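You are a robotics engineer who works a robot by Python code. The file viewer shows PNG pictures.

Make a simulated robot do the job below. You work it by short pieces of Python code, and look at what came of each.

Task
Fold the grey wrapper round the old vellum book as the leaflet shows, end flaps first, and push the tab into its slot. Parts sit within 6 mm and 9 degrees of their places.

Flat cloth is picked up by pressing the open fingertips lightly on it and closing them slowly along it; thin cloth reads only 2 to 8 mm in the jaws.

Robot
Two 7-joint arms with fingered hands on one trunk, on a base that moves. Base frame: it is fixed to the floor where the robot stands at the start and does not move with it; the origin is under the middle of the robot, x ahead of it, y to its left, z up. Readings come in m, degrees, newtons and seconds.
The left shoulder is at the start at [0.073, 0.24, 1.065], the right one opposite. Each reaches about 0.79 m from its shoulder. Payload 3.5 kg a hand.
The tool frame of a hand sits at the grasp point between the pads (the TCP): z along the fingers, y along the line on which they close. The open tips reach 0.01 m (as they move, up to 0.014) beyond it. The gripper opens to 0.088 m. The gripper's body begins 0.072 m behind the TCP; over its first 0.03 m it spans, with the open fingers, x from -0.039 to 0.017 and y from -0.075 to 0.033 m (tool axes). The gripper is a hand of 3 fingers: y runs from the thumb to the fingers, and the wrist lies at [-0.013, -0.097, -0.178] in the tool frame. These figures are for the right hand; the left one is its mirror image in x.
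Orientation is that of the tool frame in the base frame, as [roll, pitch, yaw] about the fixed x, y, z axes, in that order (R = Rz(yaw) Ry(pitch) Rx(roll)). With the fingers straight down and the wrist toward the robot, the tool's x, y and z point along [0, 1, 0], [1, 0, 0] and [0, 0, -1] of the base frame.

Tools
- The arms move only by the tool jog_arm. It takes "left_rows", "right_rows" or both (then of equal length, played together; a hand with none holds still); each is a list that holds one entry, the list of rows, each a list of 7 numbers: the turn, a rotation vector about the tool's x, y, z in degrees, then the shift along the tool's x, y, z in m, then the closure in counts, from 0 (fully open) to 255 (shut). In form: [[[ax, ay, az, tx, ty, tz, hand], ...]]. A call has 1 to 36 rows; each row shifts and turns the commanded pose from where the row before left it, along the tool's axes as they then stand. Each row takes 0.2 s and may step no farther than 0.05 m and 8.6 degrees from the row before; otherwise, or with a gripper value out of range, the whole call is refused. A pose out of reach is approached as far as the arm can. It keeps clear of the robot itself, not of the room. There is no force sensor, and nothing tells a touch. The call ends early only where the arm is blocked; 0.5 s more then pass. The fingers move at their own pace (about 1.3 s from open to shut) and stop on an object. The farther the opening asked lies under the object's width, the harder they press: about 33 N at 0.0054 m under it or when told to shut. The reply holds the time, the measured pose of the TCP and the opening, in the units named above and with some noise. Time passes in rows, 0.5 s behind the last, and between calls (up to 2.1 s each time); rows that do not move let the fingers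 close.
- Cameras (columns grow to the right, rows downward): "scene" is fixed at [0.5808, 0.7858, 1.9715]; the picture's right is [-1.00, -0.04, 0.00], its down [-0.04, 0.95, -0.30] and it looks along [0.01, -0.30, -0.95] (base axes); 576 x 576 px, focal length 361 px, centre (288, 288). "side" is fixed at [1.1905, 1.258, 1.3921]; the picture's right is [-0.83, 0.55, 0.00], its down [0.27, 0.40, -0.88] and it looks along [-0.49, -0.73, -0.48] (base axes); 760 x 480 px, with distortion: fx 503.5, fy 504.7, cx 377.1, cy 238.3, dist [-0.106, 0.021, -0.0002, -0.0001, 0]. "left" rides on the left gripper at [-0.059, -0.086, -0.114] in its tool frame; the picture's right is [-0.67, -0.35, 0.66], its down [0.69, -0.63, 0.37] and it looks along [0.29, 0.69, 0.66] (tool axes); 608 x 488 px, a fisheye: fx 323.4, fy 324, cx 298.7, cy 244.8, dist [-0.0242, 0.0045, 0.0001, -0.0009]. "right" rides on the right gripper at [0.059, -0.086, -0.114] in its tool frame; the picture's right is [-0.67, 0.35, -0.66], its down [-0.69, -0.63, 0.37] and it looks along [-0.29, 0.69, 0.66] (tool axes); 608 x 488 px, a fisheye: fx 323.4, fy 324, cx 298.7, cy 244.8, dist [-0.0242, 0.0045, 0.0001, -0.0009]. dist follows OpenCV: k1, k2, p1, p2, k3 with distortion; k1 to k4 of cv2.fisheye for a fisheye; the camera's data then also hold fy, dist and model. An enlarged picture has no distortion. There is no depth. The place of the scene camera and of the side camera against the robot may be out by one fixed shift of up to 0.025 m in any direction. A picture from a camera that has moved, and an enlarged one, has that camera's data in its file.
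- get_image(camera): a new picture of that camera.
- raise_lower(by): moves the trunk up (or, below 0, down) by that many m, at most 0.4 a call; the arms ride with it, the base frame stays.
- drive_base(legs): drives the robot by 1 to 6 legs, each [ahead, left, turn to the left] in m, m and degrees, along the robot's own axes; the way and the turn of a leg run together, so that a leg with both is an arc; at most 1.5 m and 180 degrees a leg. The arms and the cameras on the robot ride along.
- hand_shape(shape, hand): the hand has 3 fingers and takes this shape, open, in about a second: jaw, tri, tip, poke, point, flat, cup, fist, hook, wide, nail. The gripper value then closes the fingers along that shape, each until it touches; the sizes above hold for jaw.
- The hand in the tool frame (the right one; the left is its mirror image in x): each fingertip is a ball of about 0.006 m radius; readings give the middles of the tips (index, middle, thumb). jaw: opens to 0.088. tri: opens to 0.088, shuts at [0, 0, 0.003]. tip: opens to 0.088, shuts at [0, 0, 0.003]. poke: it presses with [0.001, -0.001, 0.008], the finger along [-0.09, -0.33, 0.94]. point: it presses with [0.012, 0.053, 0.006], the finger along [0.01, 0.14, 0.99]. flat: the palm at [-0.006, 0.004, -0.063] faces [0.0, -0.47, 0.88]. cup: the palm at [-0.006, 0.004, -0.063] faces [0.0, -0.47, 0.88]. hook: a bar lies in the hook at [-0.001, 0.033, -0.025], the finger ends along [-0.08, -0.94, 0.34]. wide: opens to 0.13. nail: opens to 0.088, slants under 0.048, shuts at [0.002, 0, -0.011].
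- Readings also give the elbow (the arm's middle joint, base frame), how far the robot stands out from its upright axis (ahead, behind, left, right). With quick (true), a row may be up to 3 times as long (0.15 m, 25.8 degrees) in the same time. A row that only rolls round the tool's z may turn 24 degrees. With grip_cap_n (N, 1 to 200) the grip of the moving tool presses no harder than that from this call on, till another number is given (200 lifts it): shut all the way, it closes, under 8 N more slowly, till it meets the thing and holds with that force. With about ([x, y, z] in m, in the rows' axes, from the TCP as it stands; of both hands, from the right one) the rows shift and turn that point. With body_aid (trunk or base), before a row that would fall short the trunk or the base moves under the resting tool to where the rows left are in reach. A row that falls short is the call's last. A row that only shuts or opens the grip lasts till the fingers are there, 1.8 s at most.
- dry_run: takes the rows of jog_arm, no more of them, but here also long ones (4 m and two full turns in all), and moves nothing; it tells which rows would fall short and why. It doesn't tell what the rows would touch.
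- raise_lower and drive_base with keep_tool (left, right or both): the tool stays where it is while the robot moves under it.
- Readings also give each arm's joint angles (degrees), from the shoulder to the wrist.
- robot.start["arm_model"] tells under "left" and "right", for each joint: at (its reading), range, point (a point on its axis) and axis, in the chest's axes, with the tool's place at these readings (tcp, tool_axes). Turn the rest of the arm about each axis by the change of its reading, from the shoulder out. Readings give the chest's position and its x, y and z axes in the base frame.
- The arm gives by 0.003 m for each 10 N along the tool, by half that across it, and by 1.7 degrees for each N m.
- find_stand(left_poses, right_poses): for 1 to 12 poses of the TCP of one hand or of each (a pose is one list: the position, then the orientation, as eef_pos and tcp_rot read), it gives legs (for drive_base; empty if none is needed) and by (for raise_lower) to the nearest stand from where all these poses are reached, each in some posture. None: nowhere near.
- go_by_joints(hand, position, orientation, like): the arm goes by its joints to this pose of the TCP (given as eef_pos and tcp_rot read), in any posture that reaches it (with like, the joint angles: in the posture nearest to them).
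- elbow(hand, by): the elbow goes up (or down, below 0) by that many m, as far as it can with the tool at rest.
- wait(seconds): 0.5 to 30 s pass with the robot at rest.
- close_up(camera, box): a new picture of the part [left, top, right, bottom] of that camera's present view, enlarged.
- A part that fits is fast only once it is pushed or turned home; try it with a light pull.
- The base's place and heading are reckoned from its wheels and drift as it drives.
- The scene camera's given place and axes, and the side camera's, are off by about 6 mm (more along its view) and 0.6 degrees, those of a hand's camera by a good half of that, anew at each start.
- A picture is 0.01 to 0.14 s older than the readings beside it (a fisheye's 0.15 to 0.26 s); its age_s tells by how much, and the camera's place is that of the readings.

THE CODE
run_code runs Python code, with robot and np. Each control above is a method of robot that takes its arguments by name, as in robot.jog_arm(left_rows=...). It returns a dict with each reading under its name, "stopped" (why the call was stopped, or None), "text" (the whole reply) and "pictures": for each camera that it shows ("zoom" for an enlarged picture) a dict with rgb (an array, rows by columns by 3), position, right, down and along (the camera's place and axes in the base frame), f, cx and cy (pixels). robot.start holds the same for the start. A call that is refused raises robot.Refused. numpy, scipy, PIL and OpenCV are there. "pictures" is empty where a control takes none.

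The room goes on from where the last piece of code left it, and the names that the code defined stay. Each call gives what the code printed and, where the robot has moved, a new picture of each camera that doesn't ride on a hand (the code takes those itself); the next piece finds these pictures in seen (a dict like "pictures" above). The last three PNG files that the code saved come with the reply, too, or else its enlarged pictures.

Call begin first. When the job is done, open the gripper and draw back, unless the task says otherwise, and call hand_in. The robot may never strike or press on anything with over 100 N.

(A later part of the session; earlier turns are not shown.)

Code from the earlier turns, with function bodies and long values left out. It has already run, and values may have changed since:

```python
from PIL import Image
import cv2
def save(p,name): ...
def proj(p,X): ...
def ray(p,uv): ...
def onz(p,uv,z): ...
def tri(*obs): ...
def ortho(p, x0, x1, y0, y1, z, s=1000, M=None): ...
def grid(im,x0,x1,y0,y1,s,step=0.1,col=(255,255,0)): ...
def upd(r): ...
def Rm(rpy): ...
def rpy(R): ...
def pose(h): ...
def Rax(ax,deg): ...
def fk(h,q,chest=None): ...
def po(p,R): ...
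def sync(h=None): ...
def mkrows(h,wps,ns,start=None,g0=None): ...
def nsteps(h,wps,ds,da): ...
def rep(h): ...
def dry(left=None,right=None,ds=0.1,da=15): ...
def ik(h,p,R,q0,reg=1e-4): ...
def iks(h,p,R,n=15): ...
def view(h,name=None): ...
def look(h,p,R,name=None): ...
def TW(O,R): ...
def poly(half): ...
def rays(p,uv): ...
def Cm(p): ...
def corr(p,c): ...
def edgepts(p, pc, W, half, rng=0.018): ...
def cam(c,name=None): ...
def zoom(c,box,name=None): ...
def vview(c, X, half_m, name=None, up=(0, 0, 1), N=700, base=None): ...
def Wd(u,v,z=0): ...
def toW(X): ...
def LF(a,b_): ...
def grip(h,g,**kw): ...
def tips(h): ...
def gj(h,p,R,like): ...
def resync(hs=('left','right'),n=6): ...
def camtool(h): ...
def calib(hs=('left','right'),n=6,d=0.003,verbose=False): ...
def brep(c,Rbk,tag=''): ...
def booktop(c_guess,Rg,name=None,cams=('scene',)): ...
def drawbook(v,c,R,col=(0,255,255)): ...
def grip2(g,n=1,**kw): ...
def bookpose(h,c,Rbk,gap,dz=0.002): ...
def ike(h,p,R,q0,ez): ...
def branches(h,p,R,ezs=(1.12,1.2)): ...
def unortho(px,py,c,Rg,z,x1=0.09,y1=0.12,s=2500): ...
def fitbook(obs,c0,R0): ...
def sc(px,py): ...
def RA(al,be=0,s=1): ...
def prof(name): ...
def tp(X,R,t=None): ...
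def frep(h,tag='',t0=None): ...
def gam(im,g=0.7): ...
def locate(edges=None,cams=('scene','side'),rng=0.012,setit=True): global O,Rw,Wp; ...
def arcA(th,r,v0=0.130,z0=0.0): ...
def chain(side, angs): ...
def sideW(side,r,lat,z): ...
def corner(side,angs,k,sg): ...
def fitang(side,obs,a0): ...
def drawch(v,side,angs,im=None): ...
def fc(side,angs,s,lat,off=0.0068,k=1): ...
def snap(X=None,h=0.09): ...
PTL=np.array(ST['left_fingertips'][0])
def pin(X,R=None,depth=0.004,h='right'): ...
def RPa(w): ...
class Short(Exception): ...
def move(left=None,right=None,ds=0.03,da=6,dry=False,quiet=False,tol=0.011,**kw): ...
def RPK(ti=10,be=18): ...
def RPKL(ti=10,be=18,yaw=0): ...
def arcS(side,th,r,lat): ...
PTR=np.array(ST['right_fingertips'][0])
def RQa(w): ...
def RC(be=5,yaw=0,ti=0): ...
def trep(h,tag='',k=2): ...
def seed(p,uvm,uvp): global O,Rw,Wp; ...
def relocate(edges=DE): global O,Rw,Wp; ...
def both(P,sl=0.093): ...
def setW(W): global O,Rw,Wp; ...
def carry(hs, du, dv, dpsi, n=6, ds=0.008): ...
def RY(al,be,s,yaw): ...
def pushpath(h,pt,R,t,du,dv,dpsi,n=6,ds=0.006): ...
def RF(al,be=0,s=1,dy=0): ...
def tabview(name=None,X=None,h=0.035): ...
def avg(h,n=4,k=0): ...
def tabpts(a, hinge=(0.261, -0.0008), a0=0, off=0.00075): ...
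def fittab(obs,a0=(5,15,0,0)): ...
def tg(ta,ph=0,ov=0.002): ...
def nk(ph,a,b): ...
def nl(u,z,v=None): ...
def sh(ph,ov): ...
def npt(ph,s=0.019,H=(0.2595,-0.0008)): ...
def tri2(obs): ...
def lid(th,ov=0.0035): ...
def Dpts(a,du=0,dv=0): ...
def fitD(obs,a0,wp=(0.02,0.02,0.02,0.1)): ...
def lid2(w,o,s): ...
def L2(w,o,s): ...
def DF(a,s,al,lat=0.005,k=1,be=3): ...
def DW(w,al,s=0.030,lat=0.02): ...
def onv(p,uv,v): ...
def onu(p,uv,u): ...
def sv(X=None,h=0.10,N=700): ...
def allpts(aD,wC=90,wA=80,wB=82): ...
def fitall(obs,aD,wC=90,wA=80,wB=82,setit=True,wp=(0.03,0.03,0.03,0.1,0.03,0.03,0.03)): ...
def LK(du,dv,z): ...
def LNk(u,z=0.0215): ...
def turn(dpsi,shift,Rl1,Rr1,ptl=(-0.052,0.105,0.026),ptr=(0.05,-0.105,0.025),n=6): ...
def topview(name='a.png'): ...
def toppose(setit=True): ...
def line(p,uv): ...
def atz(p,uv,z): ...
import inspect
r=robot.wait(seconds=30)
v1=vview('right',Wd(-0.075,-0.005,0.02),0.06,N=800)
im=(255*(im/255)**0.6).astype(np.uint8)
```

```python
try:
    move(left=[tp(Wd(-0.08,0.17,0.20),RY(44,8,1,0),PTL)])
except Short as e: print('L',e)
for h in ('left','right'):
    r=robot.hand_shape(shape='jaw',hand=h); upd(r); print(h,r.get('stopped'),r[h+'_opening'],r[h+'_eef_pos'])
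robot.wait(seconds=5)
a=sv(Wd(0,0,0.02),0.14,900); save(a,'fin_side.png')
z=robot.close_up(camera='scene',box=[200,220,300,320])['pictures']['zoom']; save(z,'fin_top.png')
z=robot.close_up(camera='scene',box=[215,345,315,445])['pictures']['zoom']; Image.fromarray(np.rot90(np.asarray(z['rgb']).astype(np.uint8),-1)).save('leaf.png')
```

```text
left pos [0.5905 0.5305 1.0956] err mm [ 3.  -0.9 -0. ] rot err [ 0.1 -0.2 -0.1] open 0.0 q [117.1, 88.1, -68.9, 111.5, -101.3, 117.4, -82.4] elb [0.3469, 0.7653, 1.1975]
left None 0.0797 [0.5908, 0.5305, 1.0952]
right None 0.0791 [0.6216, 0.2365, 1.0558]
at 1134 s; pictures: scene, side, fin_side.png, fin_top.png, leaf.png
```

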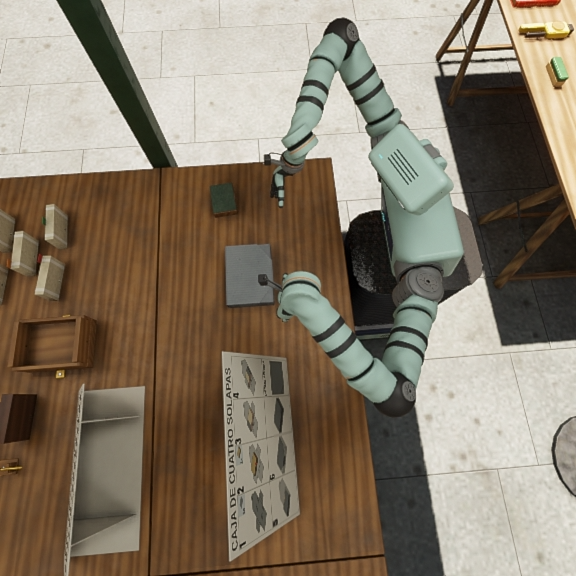

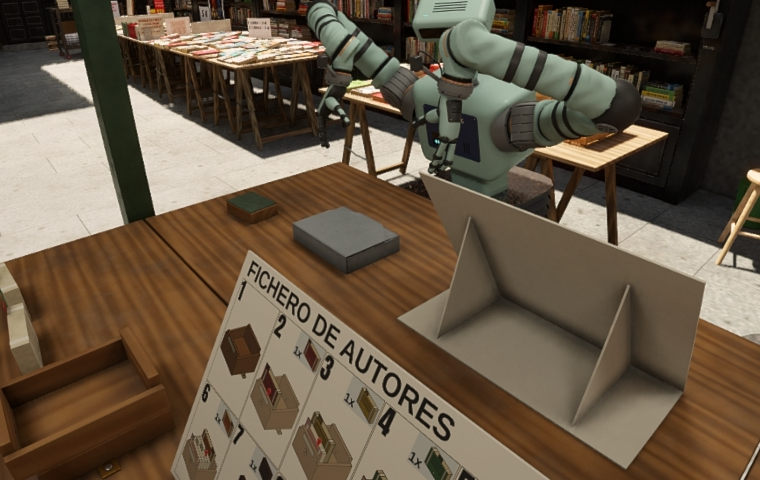

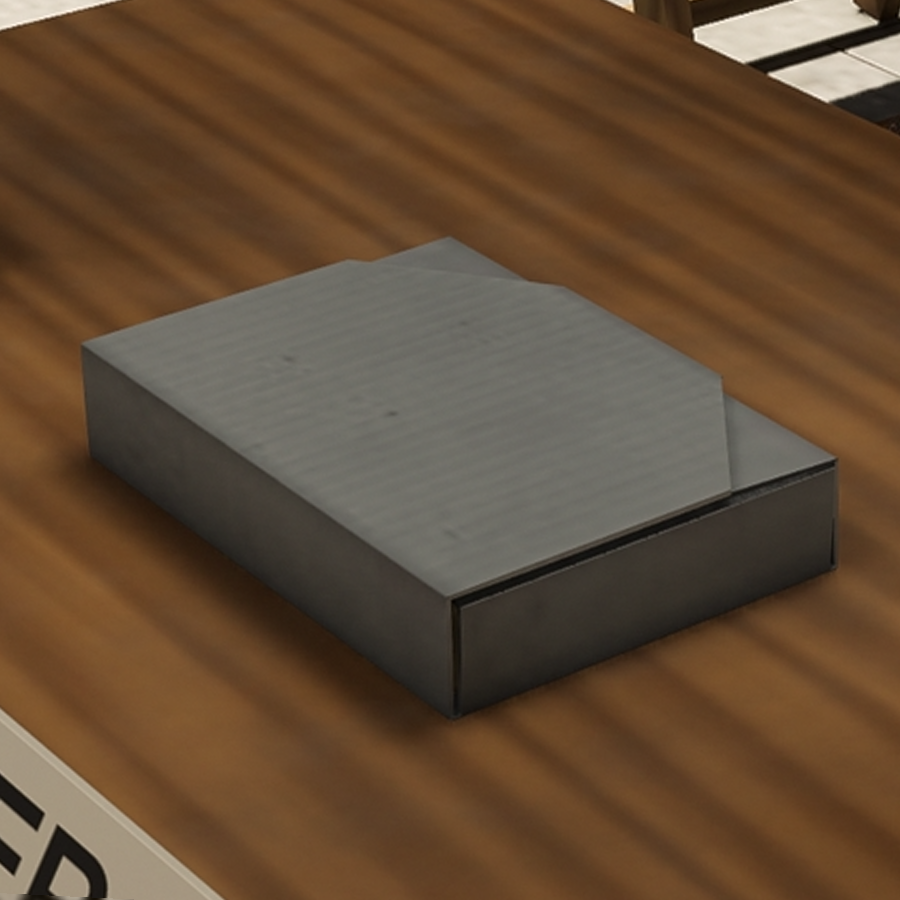

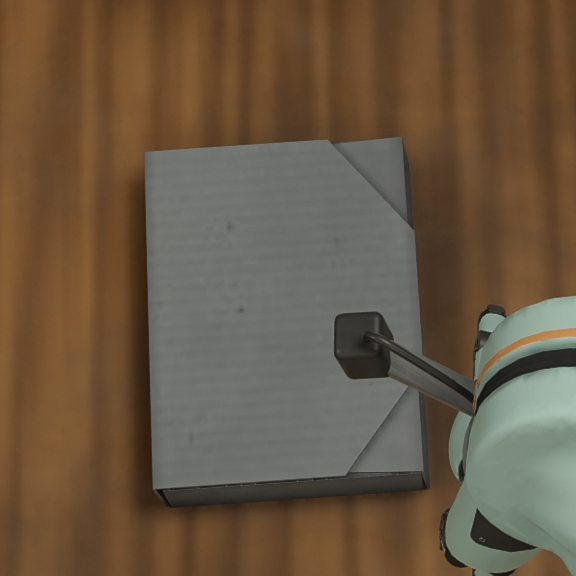

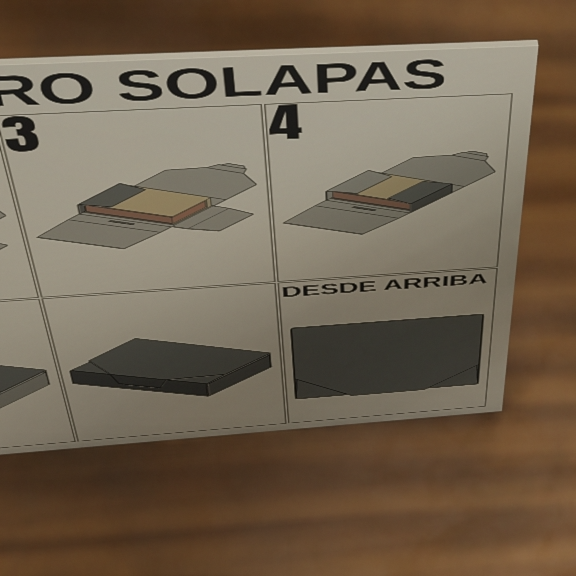

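Request:
hand_in()

```text
Handed in.
```

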